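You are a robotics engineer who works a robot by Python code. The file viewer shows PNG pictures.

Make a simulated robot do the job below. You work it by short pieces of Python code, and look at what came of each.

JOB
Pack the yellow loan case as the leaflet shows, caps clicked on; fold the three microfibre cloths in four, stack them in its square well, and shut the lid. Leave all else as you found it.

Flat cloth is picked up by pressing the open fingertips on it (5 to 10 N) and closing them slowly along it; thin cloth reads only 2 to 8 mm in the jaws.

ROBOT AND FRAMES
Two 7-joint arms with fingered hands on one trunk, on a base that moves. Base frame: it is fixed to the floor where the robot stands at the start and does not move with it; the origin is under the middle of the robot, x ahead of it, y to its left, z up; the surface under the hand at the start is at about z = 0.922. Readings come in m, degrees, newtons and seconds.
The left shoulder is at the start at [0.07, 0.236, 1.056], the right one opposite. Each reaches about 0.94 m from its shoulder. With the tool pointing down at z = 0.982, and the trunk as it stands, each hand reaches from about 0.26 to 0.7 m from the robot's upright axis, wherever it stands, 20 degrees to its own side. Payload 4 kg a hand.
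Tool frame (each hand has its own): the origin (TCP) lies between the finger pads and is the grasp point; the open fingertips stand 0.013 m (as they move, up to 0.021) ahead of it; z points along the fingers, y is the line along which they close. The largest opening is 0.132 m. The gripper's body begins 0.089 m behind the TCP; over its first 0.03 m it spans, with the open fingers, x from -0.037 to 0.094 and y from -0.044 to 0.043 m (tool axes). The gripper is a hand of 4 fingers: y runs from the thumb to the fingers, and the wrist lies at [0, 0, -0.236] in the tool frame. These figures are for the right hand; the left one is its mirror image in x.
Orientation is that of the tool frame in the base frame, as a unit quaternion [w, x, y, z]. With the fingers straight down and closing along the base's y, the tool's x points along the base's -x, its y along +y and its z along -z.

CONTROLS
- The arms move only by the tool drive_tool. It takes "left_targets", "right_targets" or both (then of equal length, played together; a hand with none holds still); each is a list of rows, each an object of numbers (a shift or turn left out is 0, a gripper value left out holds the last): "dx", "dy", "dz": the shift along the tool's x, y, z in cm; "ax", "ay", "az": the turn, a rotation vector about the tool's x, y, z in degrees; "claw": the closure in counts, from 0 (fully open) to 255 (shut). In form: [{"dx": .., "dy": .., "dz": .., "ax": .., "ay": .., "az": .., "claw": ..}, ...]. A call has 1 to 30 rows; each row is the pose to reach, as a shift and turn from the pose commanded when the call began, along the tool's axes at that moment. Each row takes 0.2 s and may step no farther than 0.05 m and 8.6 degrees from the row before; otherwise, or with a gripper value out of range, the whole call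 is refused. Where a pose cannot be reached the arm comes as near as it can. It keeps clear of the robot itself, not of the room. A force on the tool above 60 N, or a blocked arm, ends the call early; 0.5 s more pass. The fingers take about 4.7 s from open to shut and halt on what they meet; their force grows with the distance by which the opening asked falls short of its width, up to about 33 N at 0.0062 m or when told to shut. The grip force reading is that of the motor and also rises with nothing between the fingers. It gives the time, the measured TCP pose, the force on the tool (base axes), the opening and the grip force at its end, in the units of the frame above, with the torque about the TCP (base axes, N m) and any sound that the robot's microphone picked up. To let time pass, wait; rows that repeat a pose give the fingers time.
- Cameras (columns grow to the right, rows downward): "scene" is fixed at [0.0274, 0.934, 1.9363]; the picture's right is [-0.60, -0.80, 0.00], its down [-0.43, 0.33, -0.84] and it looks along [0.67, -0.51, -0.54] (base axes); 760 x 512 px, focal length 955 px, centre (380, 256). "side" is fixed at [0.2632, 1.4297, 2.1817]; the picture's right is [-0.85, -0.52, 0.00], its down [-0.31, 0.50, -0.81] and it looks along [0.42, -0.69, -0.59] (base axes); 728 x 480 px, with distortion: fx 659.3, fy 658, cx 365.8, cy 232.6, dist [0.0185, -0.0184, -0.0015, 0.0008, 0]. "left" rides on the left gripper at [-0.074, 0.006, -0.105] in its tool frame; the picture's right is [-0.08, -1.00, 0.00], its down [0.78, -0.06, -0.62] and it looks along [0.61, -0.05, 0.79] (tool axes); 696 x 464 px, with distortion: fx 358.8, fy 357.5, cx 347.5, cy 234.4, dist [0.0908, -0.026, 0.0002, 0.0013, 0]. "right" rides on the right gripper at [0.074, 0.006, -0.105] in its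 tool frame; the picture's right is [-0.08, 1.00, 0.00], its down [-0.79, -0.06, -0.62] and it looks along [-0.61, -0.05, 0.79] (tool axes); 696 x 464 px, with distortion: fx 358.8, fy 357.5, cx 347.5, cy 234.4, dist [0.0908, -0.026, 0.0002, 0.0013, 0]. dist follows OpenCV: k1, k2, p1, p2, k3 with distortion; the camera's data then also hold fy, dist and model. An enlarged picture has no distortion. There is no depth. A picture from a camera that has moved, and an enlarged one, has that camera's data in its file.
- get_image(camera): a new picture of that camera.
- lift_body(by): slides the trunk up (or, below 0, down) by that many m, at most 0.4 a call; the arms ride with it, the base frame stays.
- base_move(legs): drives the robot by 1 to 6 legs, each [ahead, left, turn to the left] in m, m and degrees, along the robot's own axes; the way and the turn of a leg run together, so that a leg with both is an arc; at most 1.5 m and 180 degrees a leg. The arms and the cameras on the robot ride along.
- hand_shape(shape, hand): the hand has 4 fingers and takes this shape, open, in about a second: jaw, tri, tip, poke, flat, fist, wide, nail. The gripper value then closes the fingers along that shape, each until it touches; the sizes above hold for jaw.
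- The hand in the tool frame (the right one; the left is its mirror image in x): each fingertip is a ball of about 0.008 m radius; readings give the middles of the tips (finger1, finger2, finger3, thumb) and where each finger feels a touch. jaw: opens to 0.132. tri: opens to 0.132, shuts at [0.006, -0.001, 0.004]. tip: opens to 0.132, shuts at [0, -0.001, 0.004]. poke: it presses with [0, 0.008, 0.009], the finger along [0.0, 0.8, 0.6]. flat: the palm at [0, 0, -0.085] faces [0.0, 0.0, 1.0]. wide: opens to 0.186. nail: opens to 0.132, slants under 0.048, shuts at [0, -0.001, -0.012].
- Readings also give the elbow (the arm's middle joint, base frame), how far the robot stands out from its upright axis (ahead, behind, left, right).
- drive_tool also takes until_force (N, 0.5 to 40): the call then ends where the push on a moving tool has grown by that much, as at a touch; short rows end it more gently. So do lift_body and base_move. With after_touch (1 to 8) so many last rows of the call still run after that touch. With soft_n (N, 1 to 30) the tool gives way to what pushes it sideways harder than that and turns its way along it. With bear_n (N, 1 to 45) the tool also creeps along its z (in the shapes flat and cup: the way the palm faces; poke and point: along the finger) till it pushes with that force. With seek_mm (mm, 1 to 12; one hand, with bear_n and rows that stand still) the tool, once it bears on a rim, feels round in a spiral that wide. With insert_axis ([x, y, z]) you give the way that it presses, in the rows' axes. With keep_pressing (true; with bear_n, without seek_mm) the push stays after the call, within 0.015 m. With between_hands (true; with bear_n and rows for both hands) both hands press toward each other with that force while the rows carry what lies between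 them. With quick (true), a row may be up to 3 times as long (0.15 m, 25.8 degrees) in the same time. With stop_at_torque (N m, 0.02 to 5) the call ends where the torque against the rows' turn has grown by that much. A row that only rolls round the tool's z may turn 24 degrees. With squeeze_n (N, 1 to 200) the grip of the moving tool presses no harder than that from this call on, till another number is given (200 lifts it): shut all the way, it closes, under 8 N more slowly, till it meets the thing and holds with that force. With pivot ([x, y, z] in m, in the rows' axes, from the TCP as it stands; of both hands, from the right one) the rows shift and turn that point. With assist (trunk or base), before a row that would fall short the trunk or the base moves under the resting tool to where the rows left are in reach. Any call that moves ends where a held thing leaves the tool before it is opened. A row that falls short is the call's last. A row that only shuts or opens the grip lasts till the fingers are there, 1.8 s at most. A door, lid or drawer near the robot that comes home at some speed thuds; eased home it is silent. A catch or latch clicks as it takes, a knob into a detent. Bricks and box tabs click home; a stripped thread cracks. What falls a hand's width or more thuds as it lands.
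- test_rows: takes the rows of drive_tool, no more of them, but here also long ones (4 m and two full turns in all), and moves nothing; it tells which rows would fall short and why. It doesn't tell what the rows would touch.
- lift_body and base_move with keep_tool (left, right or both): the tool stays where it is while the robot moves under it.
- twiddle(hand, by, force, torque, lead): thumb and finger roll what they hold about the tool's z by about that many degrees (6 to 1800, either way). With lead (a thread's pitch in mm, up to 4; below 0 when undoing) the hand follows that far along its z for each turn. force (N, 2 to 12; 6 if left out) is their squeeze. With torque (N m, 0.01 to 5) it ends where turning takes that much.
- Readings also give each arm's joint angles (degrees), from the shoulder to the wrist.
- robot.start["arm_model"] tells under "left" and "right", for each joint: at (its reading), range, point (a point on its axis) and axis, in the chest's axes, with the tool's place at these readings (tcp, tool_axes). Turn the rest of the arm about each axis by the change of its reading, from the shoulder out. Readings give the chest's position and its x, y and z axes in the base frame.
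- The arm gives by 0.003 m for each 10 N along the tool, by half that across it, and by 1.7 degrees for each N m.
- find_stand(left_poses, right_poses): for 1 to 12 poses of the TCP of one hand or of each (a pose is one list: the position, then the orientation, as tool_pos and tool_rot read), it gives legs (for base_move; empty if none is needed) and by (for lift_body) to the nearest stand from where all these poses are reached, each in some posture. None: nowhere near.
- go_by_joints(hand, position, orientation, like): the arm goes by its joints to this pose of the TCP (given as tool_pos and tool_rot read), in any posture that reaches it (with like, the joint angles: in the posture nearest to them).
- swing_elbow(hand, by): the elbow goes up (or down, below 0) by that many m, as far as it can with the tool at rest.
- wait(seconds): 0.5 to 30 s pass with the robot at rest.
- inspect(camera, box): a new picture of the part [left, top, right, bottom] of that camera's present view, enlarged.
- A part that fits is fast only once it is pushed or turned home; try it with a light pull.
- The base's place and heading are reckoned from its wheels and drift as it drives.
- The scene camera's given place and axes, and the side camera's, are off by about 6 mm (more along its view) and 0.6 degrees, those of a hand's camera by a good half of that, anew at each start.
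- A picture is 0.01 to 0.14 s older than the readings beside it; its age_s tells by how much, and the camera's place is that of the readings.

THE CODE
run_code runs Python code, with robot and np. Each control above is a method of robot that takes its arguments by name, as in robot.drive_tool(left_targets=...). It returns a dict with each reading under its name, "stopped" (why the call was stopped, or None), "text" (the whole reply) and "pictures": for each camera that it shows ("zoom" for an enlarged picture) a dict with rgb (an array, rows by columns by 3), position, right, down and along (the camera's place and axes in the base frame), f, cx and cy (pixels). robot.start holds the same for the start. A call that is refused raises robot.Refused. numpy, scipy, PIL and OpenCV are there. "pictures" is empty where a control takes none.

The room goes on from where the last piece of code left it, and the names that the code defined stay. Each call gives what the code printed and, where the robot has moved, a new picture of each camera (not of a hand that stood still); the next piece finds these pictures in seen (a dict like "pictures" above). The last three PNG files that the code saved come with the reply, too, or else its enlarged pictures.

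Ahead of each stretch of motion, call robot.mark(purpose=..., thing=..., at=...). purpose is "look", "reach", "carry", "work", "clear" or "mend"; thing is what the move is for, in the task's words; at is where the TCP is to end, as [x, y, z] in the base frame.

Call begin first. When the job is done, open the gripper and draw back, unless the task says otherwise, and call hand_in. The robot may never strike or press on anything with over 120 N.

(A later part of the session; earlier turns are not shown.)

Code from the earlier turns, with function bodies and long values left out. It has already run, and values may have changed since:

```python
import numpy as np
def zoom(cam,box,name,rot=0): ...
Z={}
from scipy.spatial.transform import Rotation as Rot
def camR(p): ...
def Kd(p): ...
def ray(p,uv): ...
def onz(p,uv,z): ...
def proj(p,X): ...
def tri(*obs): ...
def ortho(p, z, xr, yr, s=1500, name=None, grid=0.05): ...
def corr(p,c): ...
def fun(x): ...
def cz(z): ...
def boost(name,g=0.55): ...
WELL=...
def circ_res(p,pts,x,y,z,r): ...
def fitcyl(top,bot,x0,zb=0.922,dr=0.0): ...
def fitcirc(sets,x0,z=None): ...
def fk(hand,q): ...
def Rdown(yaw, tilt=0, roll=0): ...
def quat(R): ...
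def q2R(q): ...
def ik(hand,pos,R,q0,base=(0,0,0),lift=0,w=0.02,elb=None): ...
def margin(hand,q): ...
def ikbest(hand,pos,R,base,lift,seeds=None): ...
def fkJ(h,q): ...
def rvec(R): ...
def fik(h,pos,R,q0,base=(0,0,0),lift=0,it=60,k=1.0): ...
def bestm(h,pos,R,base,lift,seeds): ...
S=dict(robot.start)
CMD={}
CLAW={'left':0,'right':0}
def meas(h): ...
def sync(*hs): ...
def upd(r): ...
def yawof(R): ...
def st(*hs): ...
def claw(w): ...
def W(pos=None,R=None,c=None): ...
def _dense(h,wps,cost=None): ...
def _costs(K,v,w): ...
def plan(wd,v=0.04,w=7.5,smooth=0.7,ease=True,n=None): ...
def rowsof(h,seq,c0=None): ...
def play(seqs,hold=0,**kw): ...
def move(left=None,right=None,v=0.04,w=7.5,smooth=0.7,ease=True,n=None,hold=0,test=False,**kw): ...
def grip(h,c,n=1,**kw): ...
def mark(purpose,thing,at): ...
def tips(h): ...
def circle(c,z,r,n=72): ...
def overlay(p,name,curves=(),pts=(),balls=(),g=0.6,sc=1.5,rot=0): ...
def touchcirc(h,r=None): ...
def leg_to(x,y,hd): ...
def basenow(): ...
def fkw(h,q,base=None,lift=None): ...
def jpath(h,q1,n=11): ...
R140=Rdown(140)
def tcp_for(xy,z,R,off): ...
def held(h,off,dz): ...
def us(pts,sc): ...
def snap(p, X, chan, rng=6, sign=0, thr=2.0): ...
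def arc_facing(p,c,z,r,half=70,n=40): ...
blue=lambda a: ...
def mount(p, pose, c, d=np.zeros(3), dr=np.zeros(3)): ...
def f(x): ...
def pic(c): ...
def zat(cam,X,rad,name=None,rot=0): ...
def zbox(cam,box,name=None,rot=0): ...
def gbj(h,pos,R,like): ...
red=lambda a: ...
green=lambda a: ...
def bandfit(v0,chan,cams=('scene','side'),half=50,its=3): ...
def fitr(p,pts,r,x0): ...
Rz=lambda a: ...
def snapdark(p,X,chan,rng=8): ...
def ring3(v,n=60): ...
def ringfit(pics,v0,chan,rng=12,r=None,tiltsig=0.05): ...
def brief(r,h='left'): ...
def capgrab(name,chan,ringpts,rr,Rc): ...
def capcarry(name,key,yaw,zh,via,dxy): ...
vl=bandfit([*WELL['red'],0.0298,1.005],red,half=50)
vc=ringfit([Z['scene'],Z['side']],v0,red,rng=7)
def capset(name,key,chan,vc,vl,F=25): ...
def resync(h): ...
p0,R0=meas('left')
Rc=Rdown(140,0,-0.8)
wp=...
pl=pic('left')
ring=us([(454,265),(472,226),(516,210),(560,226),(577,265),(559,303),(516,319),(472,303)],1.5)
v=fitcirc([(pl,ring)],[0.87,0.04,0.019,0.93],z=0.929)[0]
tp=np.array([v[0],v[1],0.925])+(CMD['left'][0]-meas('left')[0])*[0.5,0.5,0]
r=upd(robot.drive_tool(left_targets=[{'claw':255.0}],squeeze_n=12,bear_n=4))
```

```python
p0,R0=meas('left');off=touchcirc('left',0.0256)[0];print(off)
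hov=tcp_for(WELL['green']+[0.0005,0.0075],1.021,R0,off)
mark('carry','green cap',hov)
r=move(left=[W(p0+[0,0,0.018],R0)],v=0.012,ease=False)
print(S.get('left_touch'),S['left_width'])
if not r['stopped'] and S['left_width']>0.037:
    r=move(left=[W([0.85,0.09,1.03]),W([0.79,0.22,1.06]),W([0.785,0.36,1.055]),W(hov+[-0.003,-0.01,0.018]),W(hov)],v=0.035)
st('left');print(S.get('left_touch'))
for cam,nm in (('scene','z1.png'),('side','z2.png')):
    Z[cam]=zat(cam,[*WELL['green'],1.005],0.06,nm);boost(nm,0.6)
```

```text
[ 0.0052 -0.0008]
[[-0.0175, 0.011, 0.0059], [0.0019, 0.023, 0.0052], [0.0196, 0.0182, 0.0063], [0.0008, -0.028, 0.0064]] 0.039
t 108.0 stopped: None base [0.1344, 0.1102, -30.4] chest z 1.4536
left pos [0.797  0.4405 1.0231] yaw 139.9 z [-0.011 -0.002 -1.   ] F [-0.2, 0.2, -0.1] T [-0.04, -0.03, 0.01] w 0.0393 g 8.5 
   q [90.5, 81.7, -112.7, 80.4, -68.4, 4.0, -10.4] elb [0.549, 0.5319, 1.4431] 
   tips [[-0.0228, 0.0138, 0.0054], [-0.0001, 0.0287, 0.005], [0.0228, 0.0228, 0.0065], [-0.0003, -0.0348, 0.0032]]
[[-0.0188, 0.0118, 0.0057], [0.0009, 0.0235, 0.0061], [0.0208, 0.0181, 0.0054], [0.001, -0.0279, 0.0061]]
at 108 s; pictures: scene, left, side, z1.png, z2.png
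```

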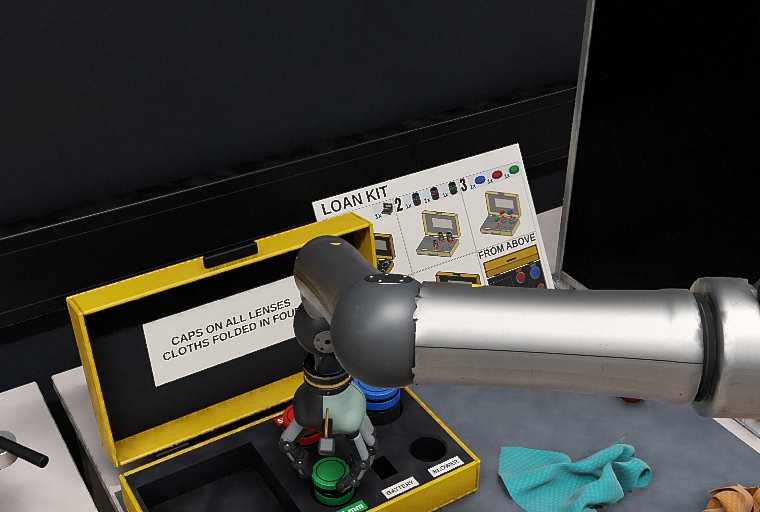

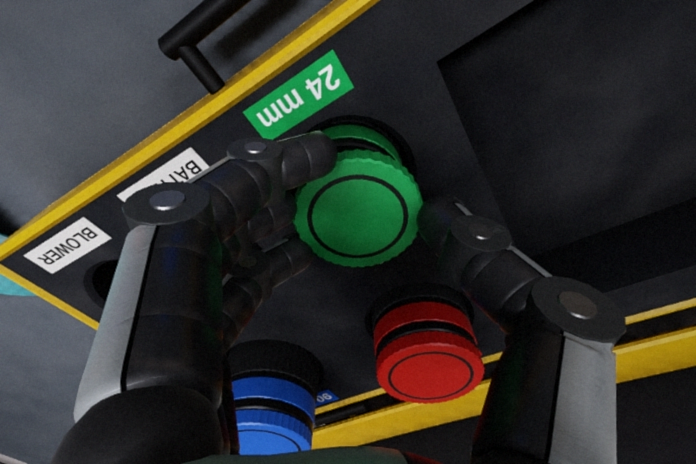

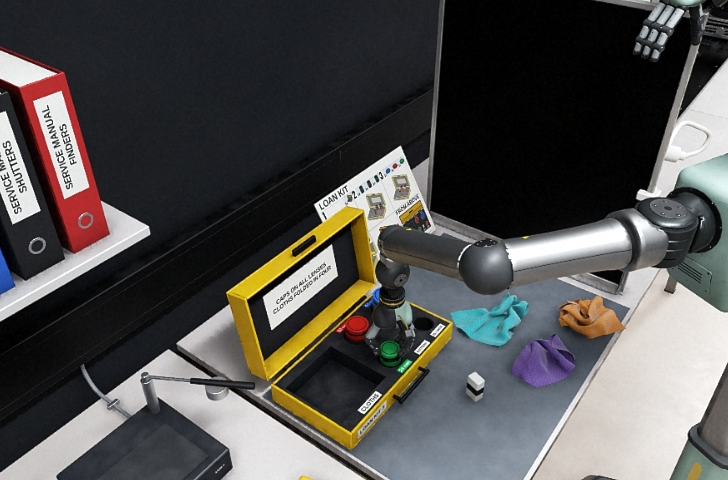

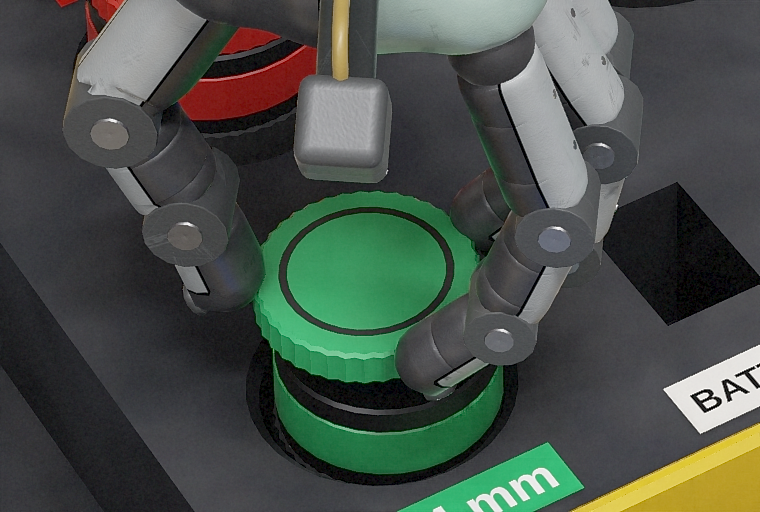

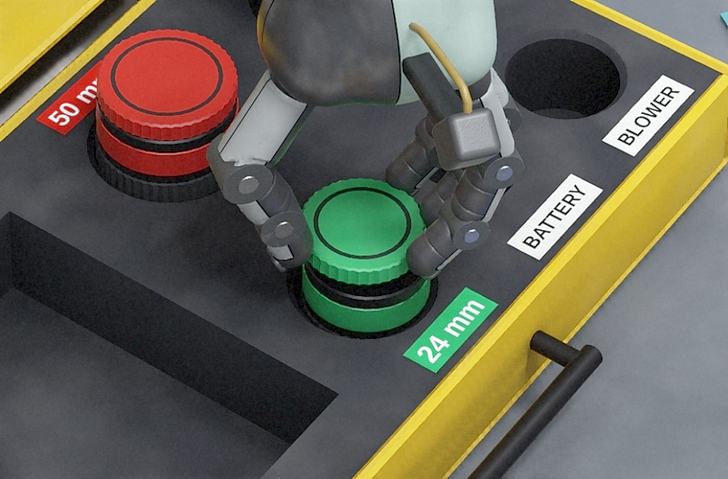

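```python
v0=fitcirc([(Z['scene'],[(283,268),(365,210),(450,270),(365,332)]),(Z['side'],[(316,220),(362,188),(409,222),(362,256)])],[0.8,0.43,0.019,1.02])[0];print(v0)
vc=ringfit([Z['scene'],Z['side']],v0,green,rng=7);print('cap',vc)
v0=fitcirc([(Z['scene'],[(280,385),(330,422),(385,433),(450,420),(495,385)]),(Z['side'],[(308,283),(340,305),(370,310),(405,301),(428,280)])],[0.8,0.43,0.025,0.99])[0];print(v0)
vl=bandfit(v0,green,half=45);print('lens',vl)
overlay(Z['scene'],'o1.png',[ring3(vc[0]),arc_facing(Z['scene'],vl[0],vl[0][3],vl[0][2])],sc=1)
assert abs(vl[0][2]-0.0256)<0.001 and abs(vl[0][3]-0.991)<0.003 and vc[1]<0.15
d=np.r_[(vl[0][:2]-vc[0][:2]),0];p0,R0=CMD['left'];p0=p0.copy()
n_=np.array([-vc[0][4],-vc[0][5],1]);n_/=np.linalg.norm(n_);Rt=Rot.from_rotvec(0.7*np.cross(n_,[0,0,1])).as_matrix()
gap=vc[0][3]-(vl[0][3]+0.017);print('d',d,'gap',gap)
mark('carry','green cap',p0+d+[0,0,-gap])
r=move(left=[W(p0+d+[0,0,-gap/2],Rt@R0),W(p0+d+[0,0,-gap-0.008])],v=0.005,smooth=0.2,until_force=4);st('left')
for cam,nm in (('scene','z1.png'),('side','z2.png')): Z[cam]=zat(cam,[*WELL['green'],1.005],0.06,nm)
v=vc[0].copy();v[:2]+=d[:2];v[3]-=gap;v[4:]=0
c=ringfit([Z['scene'],Z['side']],v,green,rng=7);l=bandfit(vl[0],green,half=45);print('cap',c,'\nlens',l)
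```

```text
[0.8005 0.4338 0.0189 1.0197]
cap (array([ 0.8008,  0.4338,  0.0189,  1.0193,  0.0062, -0.0085]), np.float64(0.11953097798218781), [59, 60])
[0.8018 0.4273 0.0275 0.9913]
lens (array([0.8007, 0.4285, 0.0261, 0.992 ]), np.float64(0.18875000000000003), [40, 40])
d [-0.0001 -0.0053  0.    ] gap 0.010307727245729703
STOPPED: stopped in row 5 (left hand): the force on the tool changed by as much as was asked; the commanded pose now lies on the row's line, as far along as the tool got
t 109.6 stopped: stopped in row 5 (left hand): the force on the tool changed by as much as was asked; the commanded pose now lies on the row's line, as far along as the tool got base [0.1344, 0.1102, -30.4] chest z 1.4536
left pos [0.7978 0.4351 1.0127] yaw 139.8 z [-0.019  0.001 -1.   ] F [0.1, 0.2, 1.3] T [0.02, 0.04, 0.01] w 0.0395 g 9.8 
   q [88.8, 80.3, -112.8, 79.6, -67.1, 4.4, -9.7] elb [0.5549, 0.5259, 1.44] 
   tips [[-0.0236, 0.0136, 0.0046], [-0.0001, 0.0287, 0.005], [0.0228, 0.0228, 0.0065], [-0.0003, -0.0348, 0.0032]]
cap (array([ 0.8013,  0.4281,  0.0189,  1.0088, -0.002 ,  0.0018]), np.float64(0.13192681924862415), [59, 60]) 
lens (array([0.802 , 0.4259, 0.028 , 0.9913]), np.float64(0.34875), [40, 40])
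at 110 s; pictures: scene, left, side, o1.png, z1.png, z2.png
```

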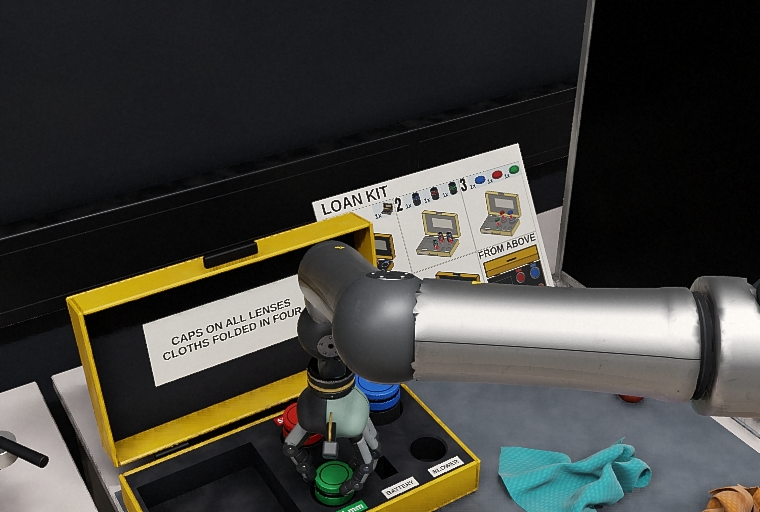

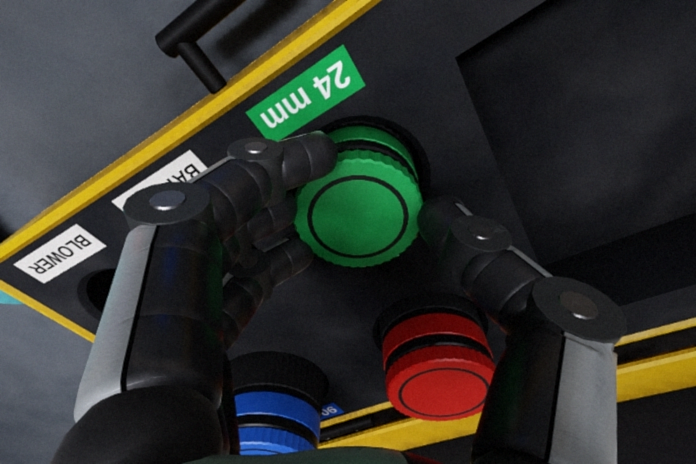

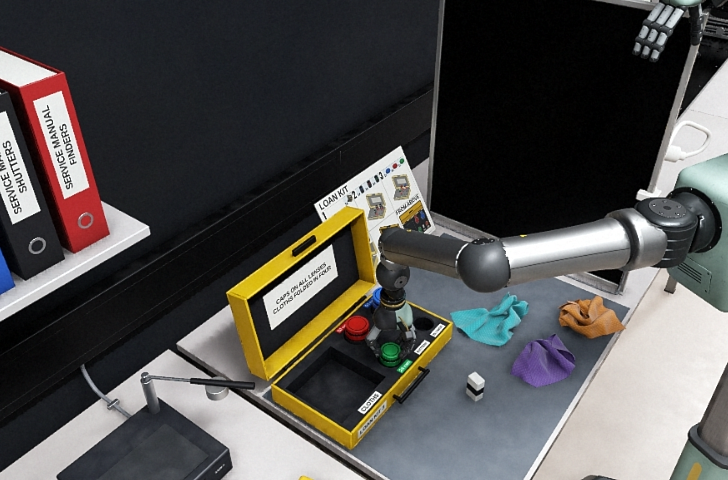

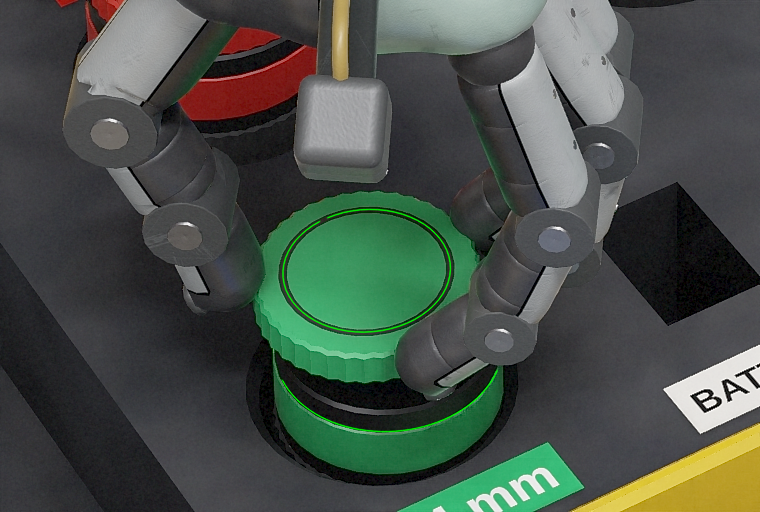

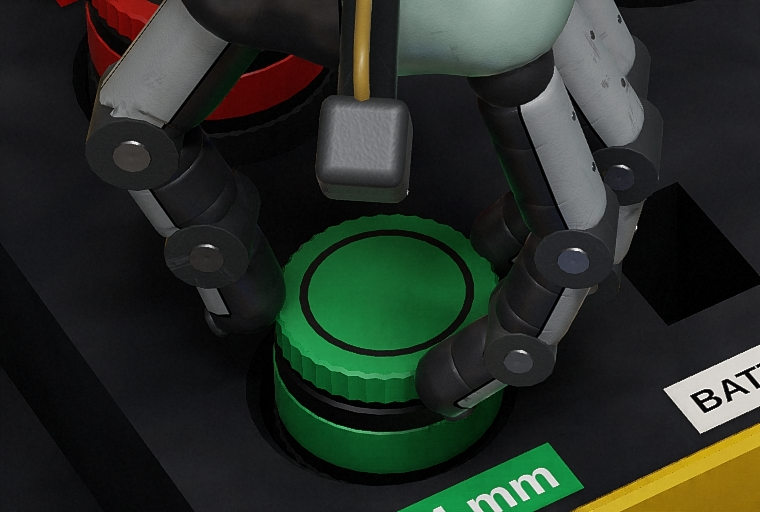

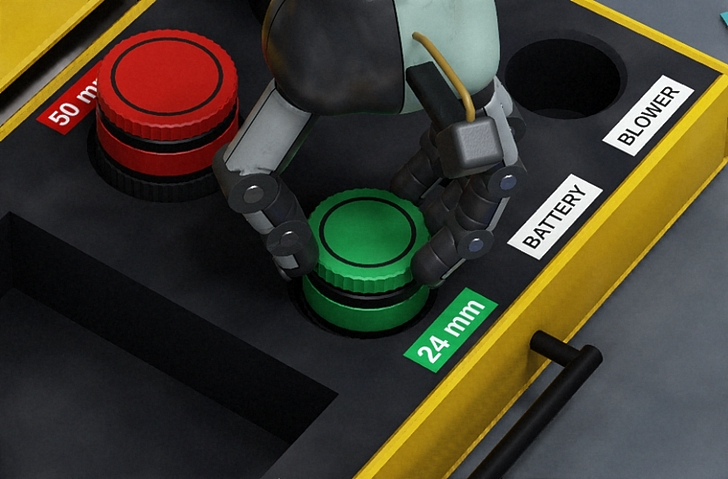

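```python
mark('work','green cap',meas('left')[0]+[0,0,-0.002])
r=upd(robot.drive_tool(left_targets=[{}]*7,bear_n=25,squeeze_n=24));resync('left');brief(r)
for cam,nm in (('scene','z1.png'),('side','z2.png')): Z[cam]=zat(cam,[*WELL['green'],1.005],0.06,nm)
print('cap',ringfit([Z['scene'],Z['side']],c[0],green,rng=7))
```

```text
clock: 111.3
left_tool_pos: [0.797, 0.4354, 1.0082]
left_tool_rot: [0.001, 0.94, -0.342, -0.004]
left_wrist_force: [-0.8, 4.3, 24.5]
left_mean force: [-0.5, 3.22, 18.57]
left_ft_torque: [0.02, -0.05, 0.04]
left_width: 0.0397
left_gripper_force: 24.4
left_fingertips: [[-0.0235, 0.0119, 0.004], [0.0005, 0.0288, 0.0036], [0.023, 0.0207, 0.0057], [-0.0002, -0.034, 0.0031]]
left_touch: [[-0.0181, 0.0108, 0.0041], [0.0005, 0.0233, 0.0038], [0.0204, 0.017, 0.006], [0.0011, -0.0274, 0.0027]]
left_joint angles: [87.6, 79.8, -112.8, 78.7, -65.6, 4.6, -9.6]
left_elbow: [0.5571, 0.5241, 1.438]
chest position: [0.1301, 0.1107, 1.454]
heard: snap
cap (array([ 0.8009,  0.4284,  0.0189,  1.0075, -0.0001,  0.0031]), np.float64(0.12857095360763623), [60, 60])
at 111 s; pictures: scene, right, left, side, z1.png, z2.png
```

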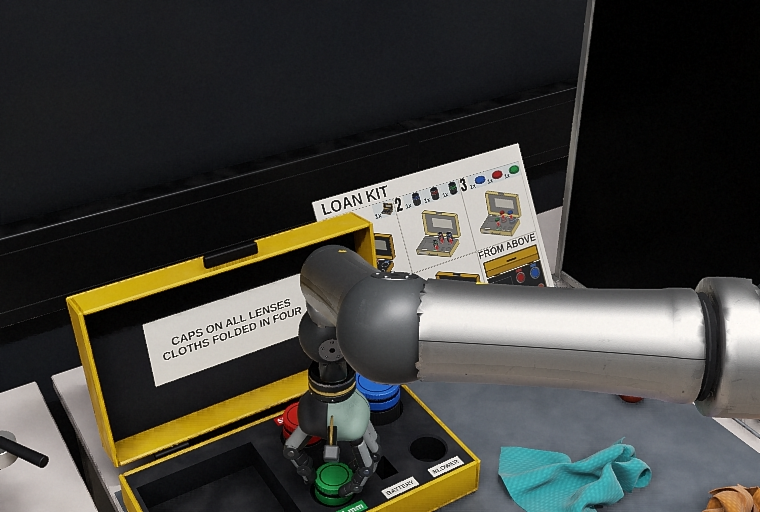

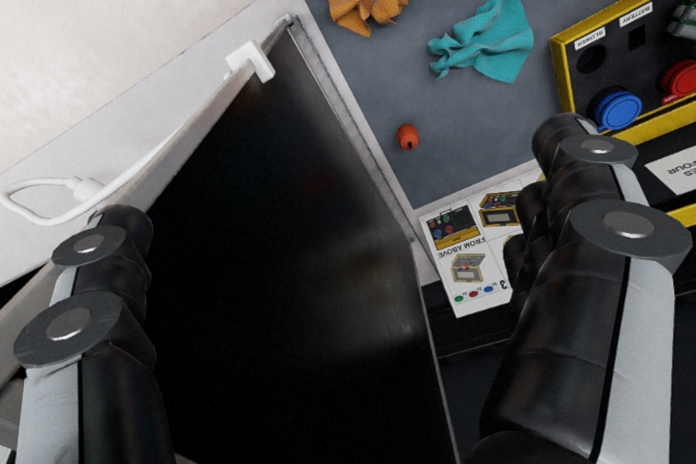

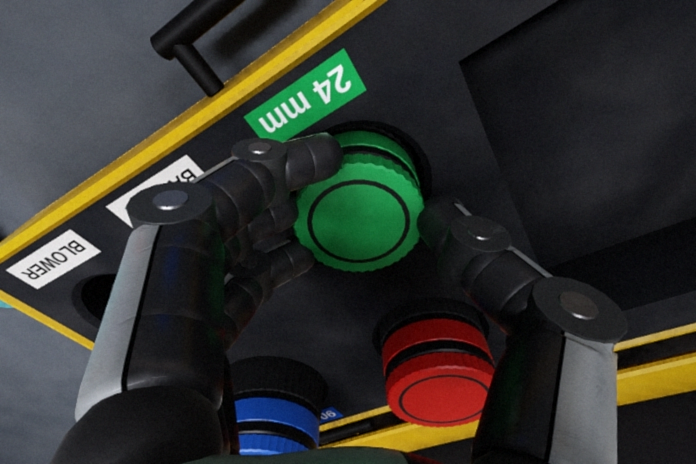

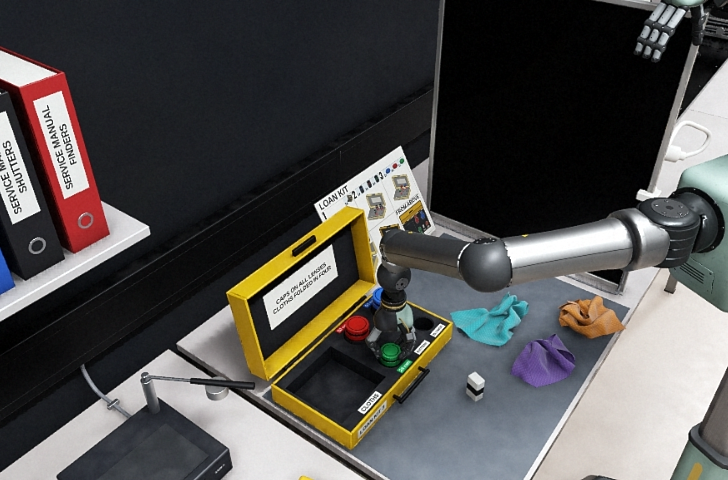

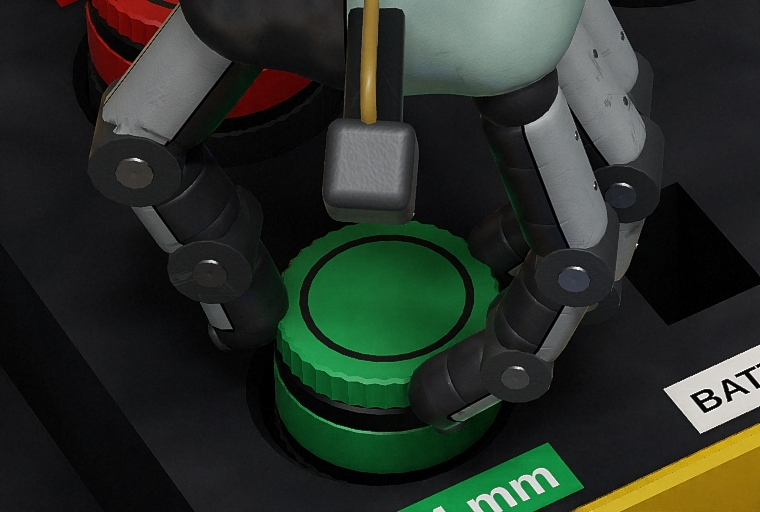

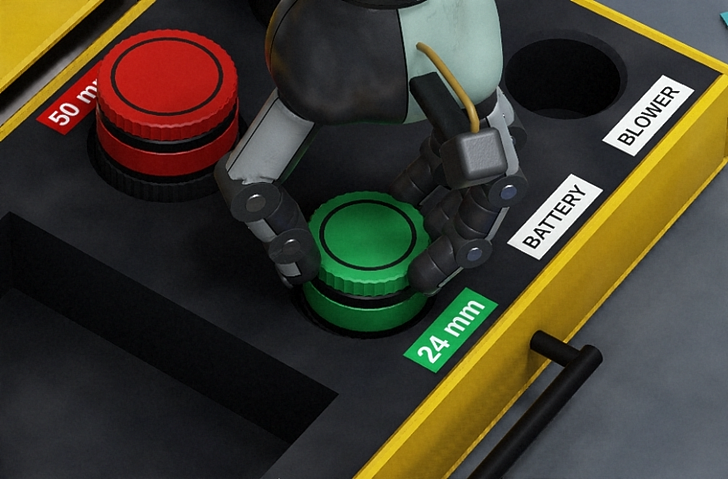

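```python
p0,R0=meas('left');CLAW['left']=255
mark('clear','green cap',p0+[0,0,0.04])
r=upd(robot.drive_tool(left_targets=[{'dz':-0.6,'claw':claw(0.05)},{'dz':-1.1,'claw':claw(0.058)},{'dz':-1.1,'claw':claw(0.064)}]));CLAW['left']=claw(0.064);resync('left');st('left')
Rb=Rdown(156.8)
tp=np.array([0.594,0.389,1.02])
mark('reach','battery',tp)
move(left=[W(p0+[-0.003,0,0.04],R0),W([0.66,0.40,1.055],Rb,claw(0.05)),W(tp+[0.004,0,0.018]),W(tp,None,claw(0.046))],v=0.04);st('left')
pl=pic('left')
Z['hl']=zbox('left',[220,70,490,250],'z1.png');boost('z1.png',0.8)
```

```text
t 113.0 stopped: None base [0.1344, 0.1102, -30.4] chest z 1.4538
left pos [0.7969 0.4351 1.0093] yaw 139.8 z [-0.016  0.002 -1.   ] F [0.1, -0.2, 0.6] T [0.04, 0.03, 0.0] w 0.0657 g 0.1 
   q [87.9, 80.2, -112.4, 79.4, -66.5, 4.4, -9.6] elb [0.5548, 0.525, 1.439] 
   tips [[-0.0235, 0.0393, 0.0047], [0.0004, 0.0399, 0.0051], [0.0238, 0.0411, 0.005], [0.0005, -0.0441, 0.0028]]
t 115.2 stopped: None base [0.1344, 0.1102, -30.4] chest z 1.4535
left pos [0.5939 0.3886 1.0206] yaw 156.9 z [-0.003 -0.004 -1.   ] F [-0.1, 0.3, 0.5] T [-0.04, 0.0, 0.01] w 0.045 g 0.0 
   q [89.9, 103.0, -115.7, 126.5, -68.7, -14.9, 27.9] elb [0.4401, 0.602, 1.4399] 
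   tips [[-0.0235, 0.0314, 0.0046], [-0.0002, 0.0313, 0.0049], [0.023, 0.0311, 0.0059], [0.0001, -0.0296, 0.0026]]
at 115 s; pictures: scene, left, side, z1.png
```

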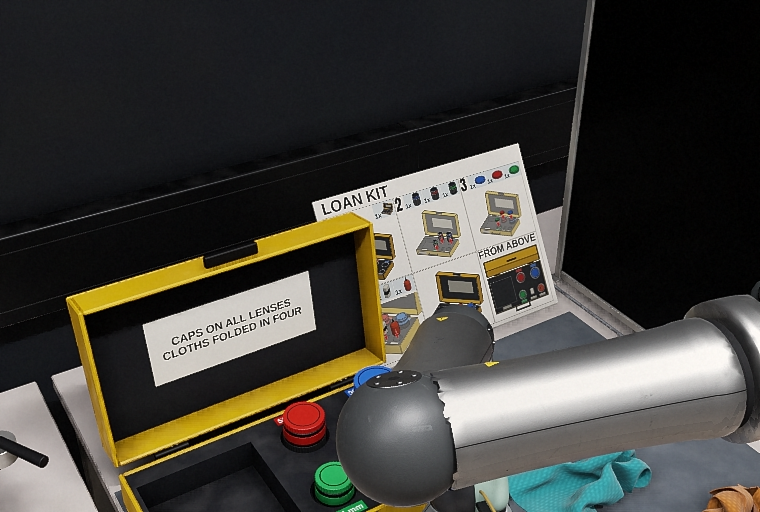

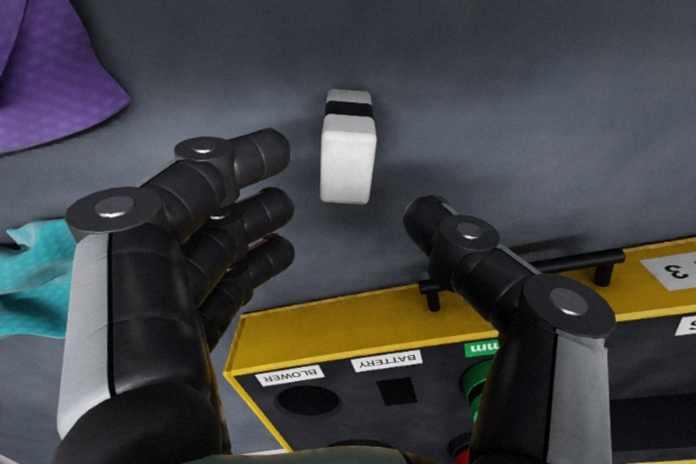

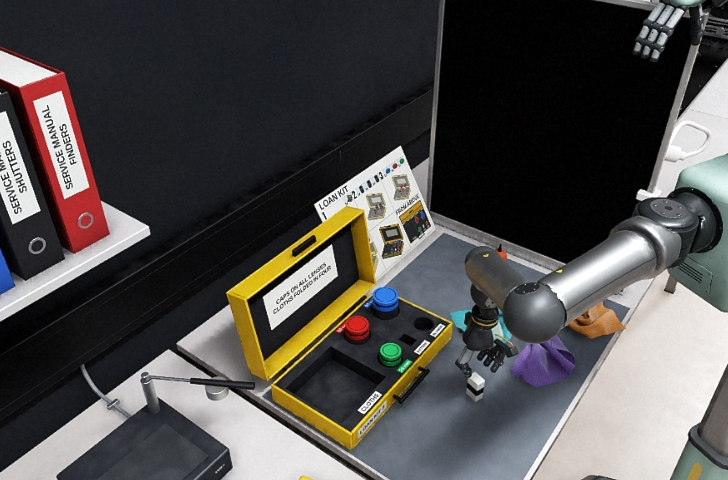

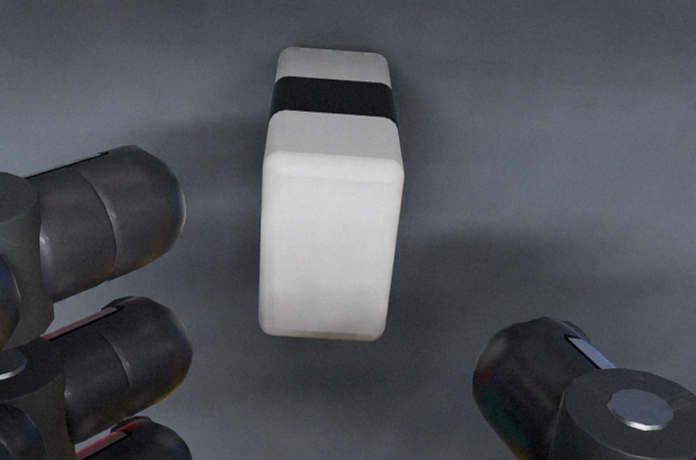

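```python
for z in (0.977,0.98):
    Q=onz(Z['hl'],[(262,175),(259,320),(386,325),(404,182),(335,153),(322,340)],z)
    e1=Q[1]-Q[0];e2=Q[2]-Q[3];print(z,Q[:4].mean(0),(Q[4]+Q[5])/2,np.degrees(np.arctan2(e1[1],e1[0])),np.degrees(np.arctan2(e2[1],e2[0])),np.linalg.norm(Q[3]-Q[0]),np.linalg.norm(Q[5]-Q[4]))
print(onz(Z['hl'],[(285,48),(384,55)],0.921))
Q=onz(Z['hl'],[(262,175),(259,320),(386,325),(404,182),(335,153),(322,340)],0.979)
c=(Q[4]+Q[5])/2;ang=np.degrees(np.arctan2(*(Q[1]-Q[0]+Q[2]-Q[3])[[1,0]]));Rb=Rdown(180+ang);print(c,ang)
tp=np.array([c[0],c[1],0.9765])+Rb@np.array([-0.0005,-0.0005,0])
mark('reach','battery',tp)
move(left=[W(tp+[0,0,0.02],Rb),W(tp,None,claw(0.036))],v=0.02,smooth=0.3)
r=grip('left',255,squeeze_n=12);brief(r)
Z['hl']=zbox('left',[220,110,490,290],'z1.png');boost('z1.png',0.8)
```

```text
0.977 [0.5933 0.3867 0.977 ] [0.5931 0.3869 0.977 ] -22.46828103462075 -22.780275019845007 0.02423126698859378 0.03727024692575998
0.98 [0.5918 0.3873 0.98  ] [0.5916 0.3874 0.98  ] -22.46828103462083 -22.780275019845106 0.023746582068495233 0.03652475034641201
[[0.5715 0.384  0.921 ]
 [0.5797 0.4037 0.921 ]]
[0.5921 0.3873 0.979 ] -22.623820184899387
clock: 118.2
left_tool_pos: [0.5921, 0.3879, 0.978]
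left_tool_rot: [0.001, 0.98, -0.197, -0.001]
left_wrist_force: [0.1, 0.4, 0.3]
left_mean force: [0.2, 0.01, 0.4]
left_ft_torque: [-0.03, 0.03, 0.0]
left_width: 0.017
left_gripper_force: 8.7
left_fingertips: [[-0.0227, 0.0128, 0.0046], [-0.0001, 0.0189, 0.0062], [0.0241, 0.0172, 0.0057], [0.0005, -0.0176, 0.0041]]
left_touch: [[-0.0158, 0.013, 0.0058], [-0.0004, 0.013, 0.0066], [0.0203, 0.0123, 0.005], [-0.0003, -0.0112, 0.0037]]
left_joint angles: [85.6, 98.8, -121.3, 122.4, -58.5, -17.6, 26.1]
left_elbow: [0.4611, 0.5921, 1.4399]
chest position: [0.1334, 0.1117, 1.4535]
at 118 s; pictures: scene, left, side, z1.png
```

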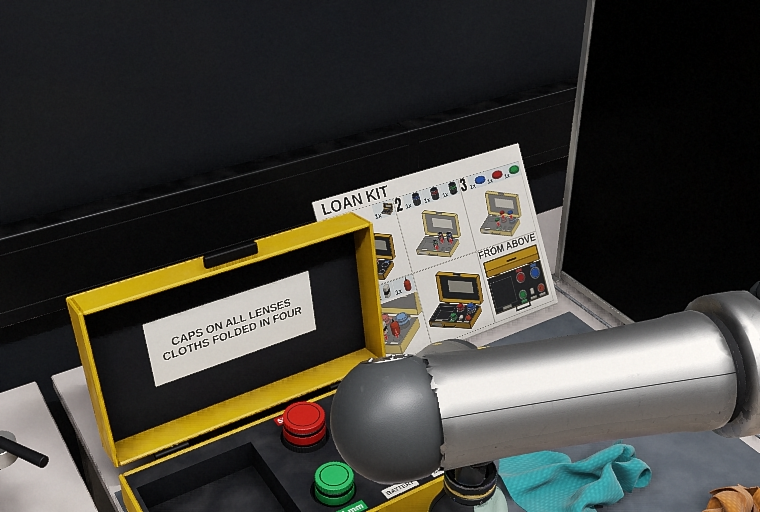

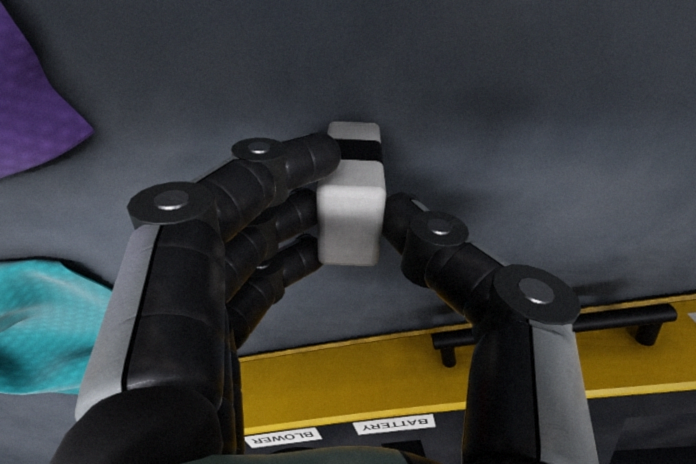

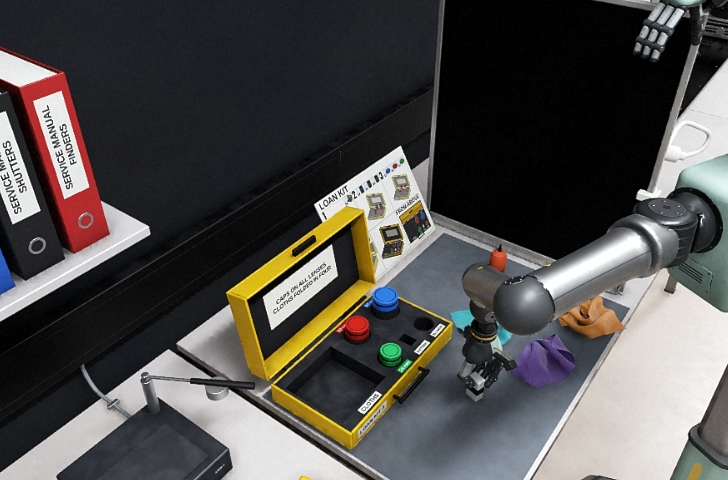

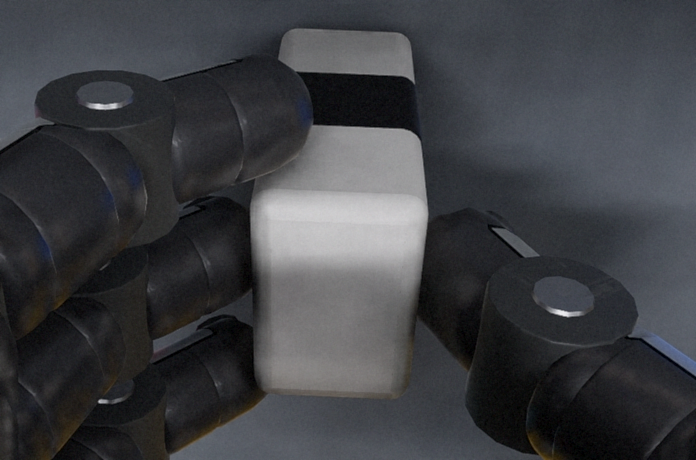

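```python
Q=onz(Z['hl'],[(252,225),(255,375),(409,378),(427,225),(340,192),(332,397)],0.979)
ang=np.degrees(np.arctan2(*(Q[1]-Q[0]+Q[2]-Q[3])[[1,0]]));c=(Q[4]+Q[5])/2;p0,R0=meas('left');off=R0.T@(c-p0);print(ang,off)
Rk=Rz(-5.2-ang)@CMD['left'][1];print(yawof(Rk))
hov=tcp_for(WELL['bat']+[0.001,0.007],1.047,Rk,off)
mark('carry','battery',hov)
r=move(left=[W(p0+[0.003,0,0.045]),W([0.68,0.372,1.07],Rk),W(hov+[-0.02,0.002,0.02]),W(hov)],v=0.035);st('left');print(S['left_touch'])
for cam,nm in (('scene','z1.png'),('side','z2.png')):
    Z[cam]=zat(cam,[*WELL['bat'],1.005],0.055,nm);boost(nm,0.6)
Z['hl']=zbox('left',[240,70,470,290],'z3.png');boost('z3.png',0.5)
```

```text
-20.354550691971024 [ 0.0005  0.0004 -0.001 ]
172.53073050707164
t 120.7 stopped: None base [0.1344, 0.1102, -30.4] chest z 1.4536
left pos [0.7957 0.3582 1.0475] yaw 172.7 z [ 0.002 -0.    -1.   ] F [0.0, -0.1, -0.4] T [0.03, 0.02, 0.01] w 0.0174 g 11.9 
   q [92.8, 77.1, -110.2, 88.6, -72.3, 0.8, 34.6] elb [0.5689, 0.5112, 1.448] 
   tips [[-0.0227, 0.0123, 0.0041], [-0.0001, 0.0189, 0.0062], [0.0229, 0.0166, 0.0049], [-0.0006, -0.0181, 0.0032]]
[[-0.016, 0.0118, 0.0029], [-0.0003, 0.0121, 0.0053], [0.0198, 0.0122, 0.005], [-0.0003, -0.0108, 0.0031]]
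at 121 s; pictures: scene, left, side, z1.png, z2.png, z3.png
```

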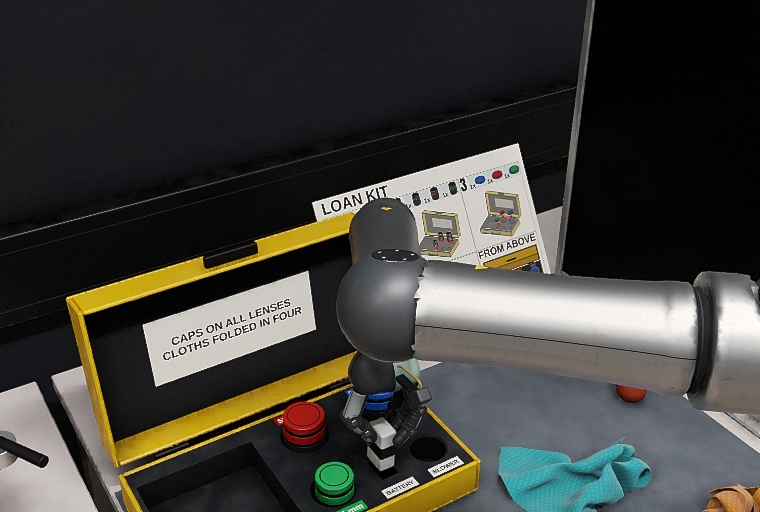

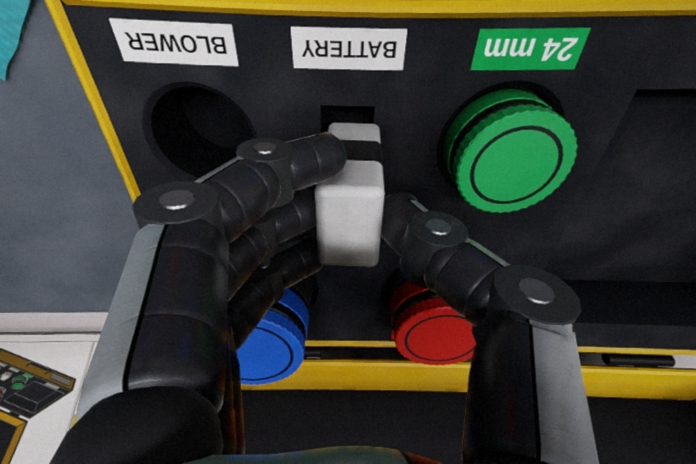

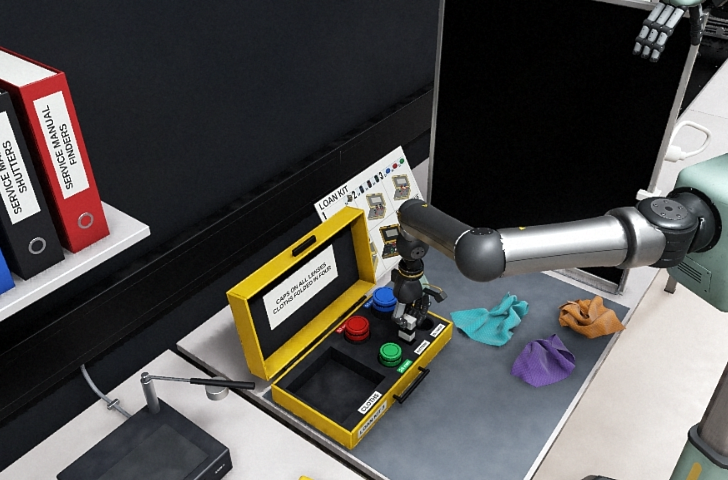

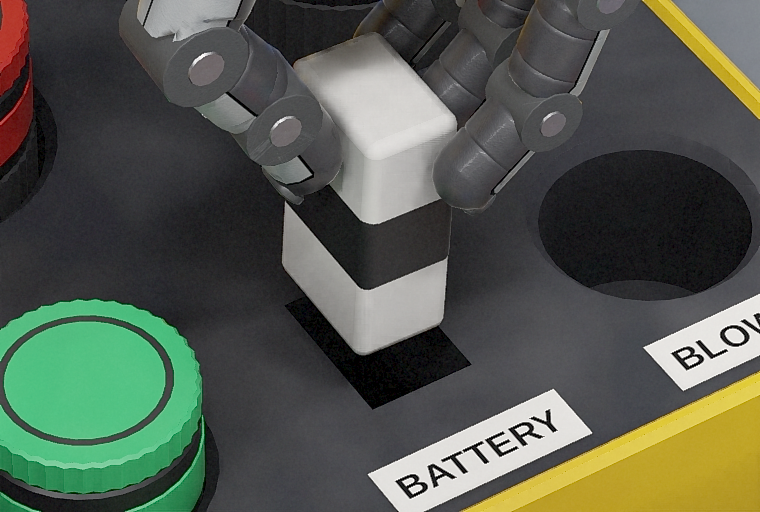

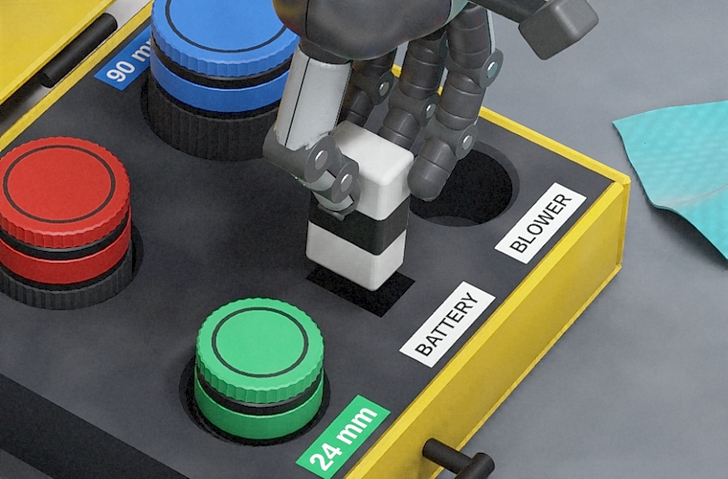

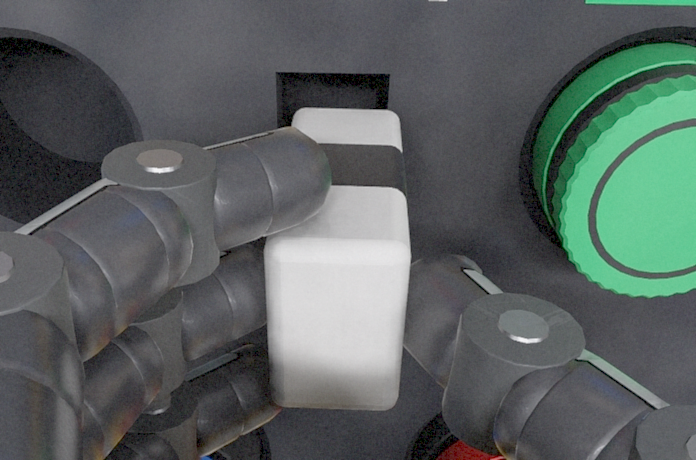

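```python
A=tri((Z['scene'],(361,357)),(Z['side'],(375,293)));B=tri((Z['scene'],(372,409)),(Z['side'],(381,317)));print(A,B)
zb=A[0][2]
for zb in (0.993,0.995,0.997):
    a=onz(Z['scene'],[(282,268),(361,357),(444,324)],zb);b=onz(Z['side'],[(306,258),(375,293),(404,262)],zb);print(zb,(a[0]+a[2])/2,(b[0]+b[2])/2)
a=onz(Z['scene'],[(284,306),(372,409),(472,364)],0.9805);b=onz(Z['side'],[(305,278),(381,317),(415,281)],0.9805);print('well',(a[0]+a[2])/2,(b[0]+b[2])/2)
zf=0.9765
wq=onz(Z['hl'],[(276,72),(390,74)],zf);print('well front',wq.mean(0),np.linalg.norm(wq[1]-wq[0]),np.degrees(np.arctan2(*(wq[1]-wq[0])[[1,0]])))
for zb in (0.989,0.991,0.993):
    bq=onz(Z['hl'],[(291,108),(401,110)],zb);print(zb,'bat front',bq.mean(0),np.linalg.norm(bq[1]-bq[0]),np.degrees(np.arctan2(*(bq[1]-bq[0])[[1,0]])))
```

```text
(array([0.78  , 0.3672, 0.9943]), array([0.0001, 0.0001])) (array([0.777 , 0.3662, 0.9803]), array([0.0002, 0.0002]))
0.993 [0.7965 0.3544 0.993 ] [0.7969 0.3535 0.993 ]
0.995 [0.7948 0.3556 0.995 ] [0.796  0.3553 0.995 ]
0.997 [0.7932 0.3568 0.997 ] [0.7951 0.3572 0.997 ]
well [0.7945 0.3515 0.9805] [0.7951 0.3514 0.9805]
well front [0.7753 0.3577 0.9765] 0.02648272881839958 86.04904785034864
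0.989 bat front [0.7792 0.3605 0.989 ] 0.024463097288782674 85.99383549480758
0.991 bat front [0.7785 0.3605 0.991 ] 0.02416579826869293 85.99383549480741
0.993 bat front [0.7777 0.3605 0.993 ] 0.02386849924860323 85.99383549480751
at 121 s; pictures: none, as the robot has not moved
```

```python
d=np.array([-0.0014,-0.003,0]);p0=CMD['left'][0].copy()
mark('carry','battery',p0+d+[0,0,-0.056])
r=move(left=[W(p0+d+[0,0,-0.006]),W(p0+d+[0,0,-0.062])],v=0.008,smooth=0.2,until_force=2.5);st('left');print(S['left_touch'])
for cam,nm in (('scene','z1.png'),('side','z2.png')):
    Z[cam]=zat(cam,[*WELL['bat'],0.99],0.055,nm);boost(nm,0.6)
```

```text
STOPPED: stopped in row 10 (left hand): the force on the tool changed by as much as was asked; the commanded pose now lies on the row's line, as far along as the tool got
t 123.9 stopped: stopped in row 10 (left hand): the force on the tool changed by as much as was asked; the commanded pose now lies on the row's line, as far along as the tool got base [0.1344, 0.1102, -30.4] chest z 1.4536
left pos [0.7949 0.3559 0.9924] yaw 172.5 z [-0.002 -0.004 -1.   ] F [0.0, 0.8, -0.5] T [0.06, 0.01, -0.01] w 0.0181 g 12.4 
   q [85.2, 74.0, -111.4, 84.8, -63.9, 1.1, 34.2] elb [0.5801, 0.4981, 1.4319] 
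   tips [[-0.0227, 0.0123, 0.0041], [0.0003, 0.0178, 0.0049], [0.0231, 0.0163, 0.0052], [0.0004, -0.0188, 0.0029]]
[[-0.0156, 0.0115, 0.0034], [0.0004, 0.0115, 0.0051], [0.0201, 0.0111, 0.0052], [-0.0003, -0.012, 0.0034]]
at 124 s; pictures: scene, left, side, z1.png, z2.png
```

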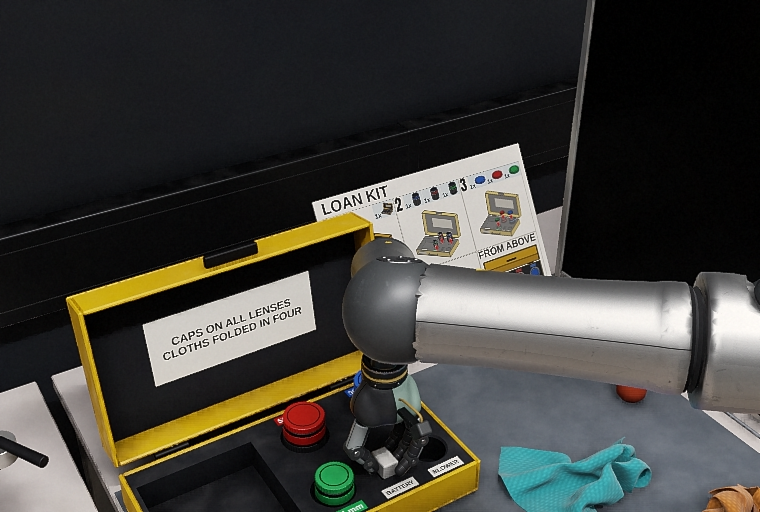

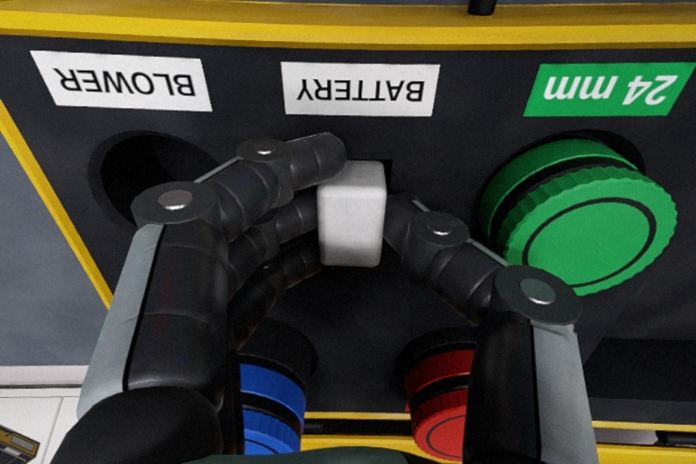

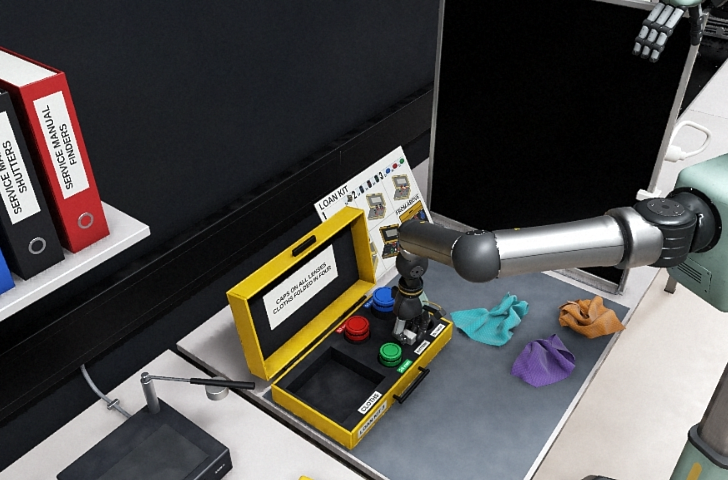

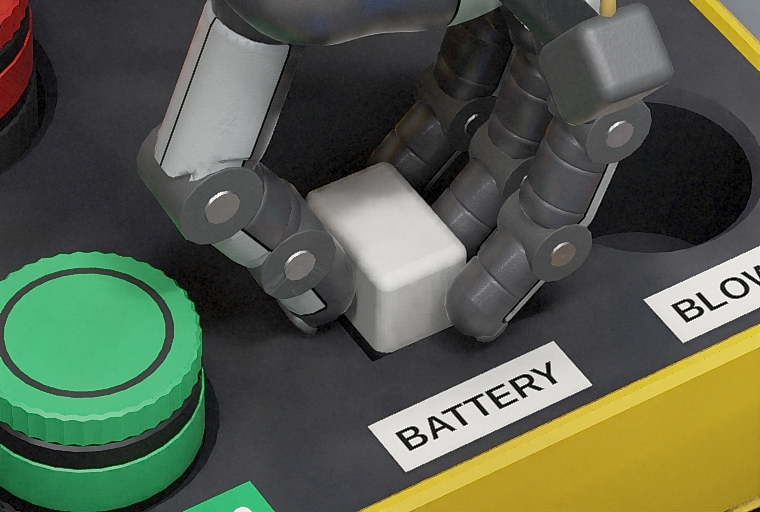

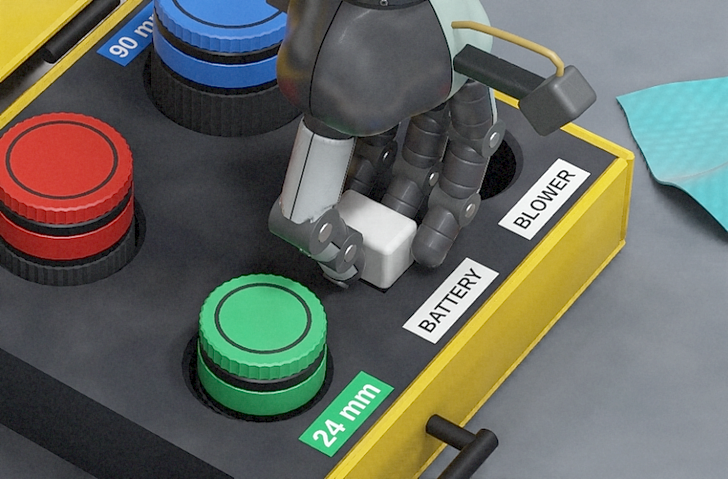

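```python
p0,R0=meas('left')
mark('clear','battery',p0+[0,0,0.04])
grip('left',claw(0.034))
tp=np.array([0.733,-0.094,1.055])
mark('reach','blower',tp)
wp=[W(p0+[-0.003,0,0.045],R0),W([0.76,0.25,1.075],Rdown(160),claw(0.055)),W(tp+[0,0.04,0.02],R140,claw(0.07)),W(tp)]
move(left=wp+[W(tp+[0,0,-0.07])],test=True)
move(left=wp,v=0.045);st('left')
pl=pic('left')
overlay(pl,'o1.png',[circle(tp,0.987,0.023),circle(tp,0.925,0.023)],[tp*[1,1,0]+[0,0,1.018]],g=0.6)
Z['scene']=zat('scene',[*WELL['bat'],0.99],0.1,'z1.png')
```

```text
17 rows: every row is in reach
left fingertips at the last pose, as now bent (base frame): [[0.699, -0.098, 0.979], [0.717, -0.113, 0.979], [0.735, -0.128, 0.98], [0.75, -0.074, 0.982]]
t 129.7 stopped: None base [0.1344, 0.1102, -30.4] chest z 1.452
left pos [ 0.7324 -0.0944  1.0549] yaw 140.2 z [ 0.007  0.002 -1.   ] F [-0.1, -0.2, 0.3] T [0.03, 0.01, -0.01] w 0.0677 g 0.0 
   q [94.1, 15.5, -115.2, 69.1, -68.6, 11.6, 45.6] elb [0.6381, 0.1619, 1.463] 
   tips [[-0.0229, 0.0423, 0.0049], [0.0003, 0.0418, 0.0052], [0.023, 0.0418, 0.005], [-0.0002, -0.0442, 0.0026]]
at 130 s; pictures: scene, left, side, o1.png, z1.png
```

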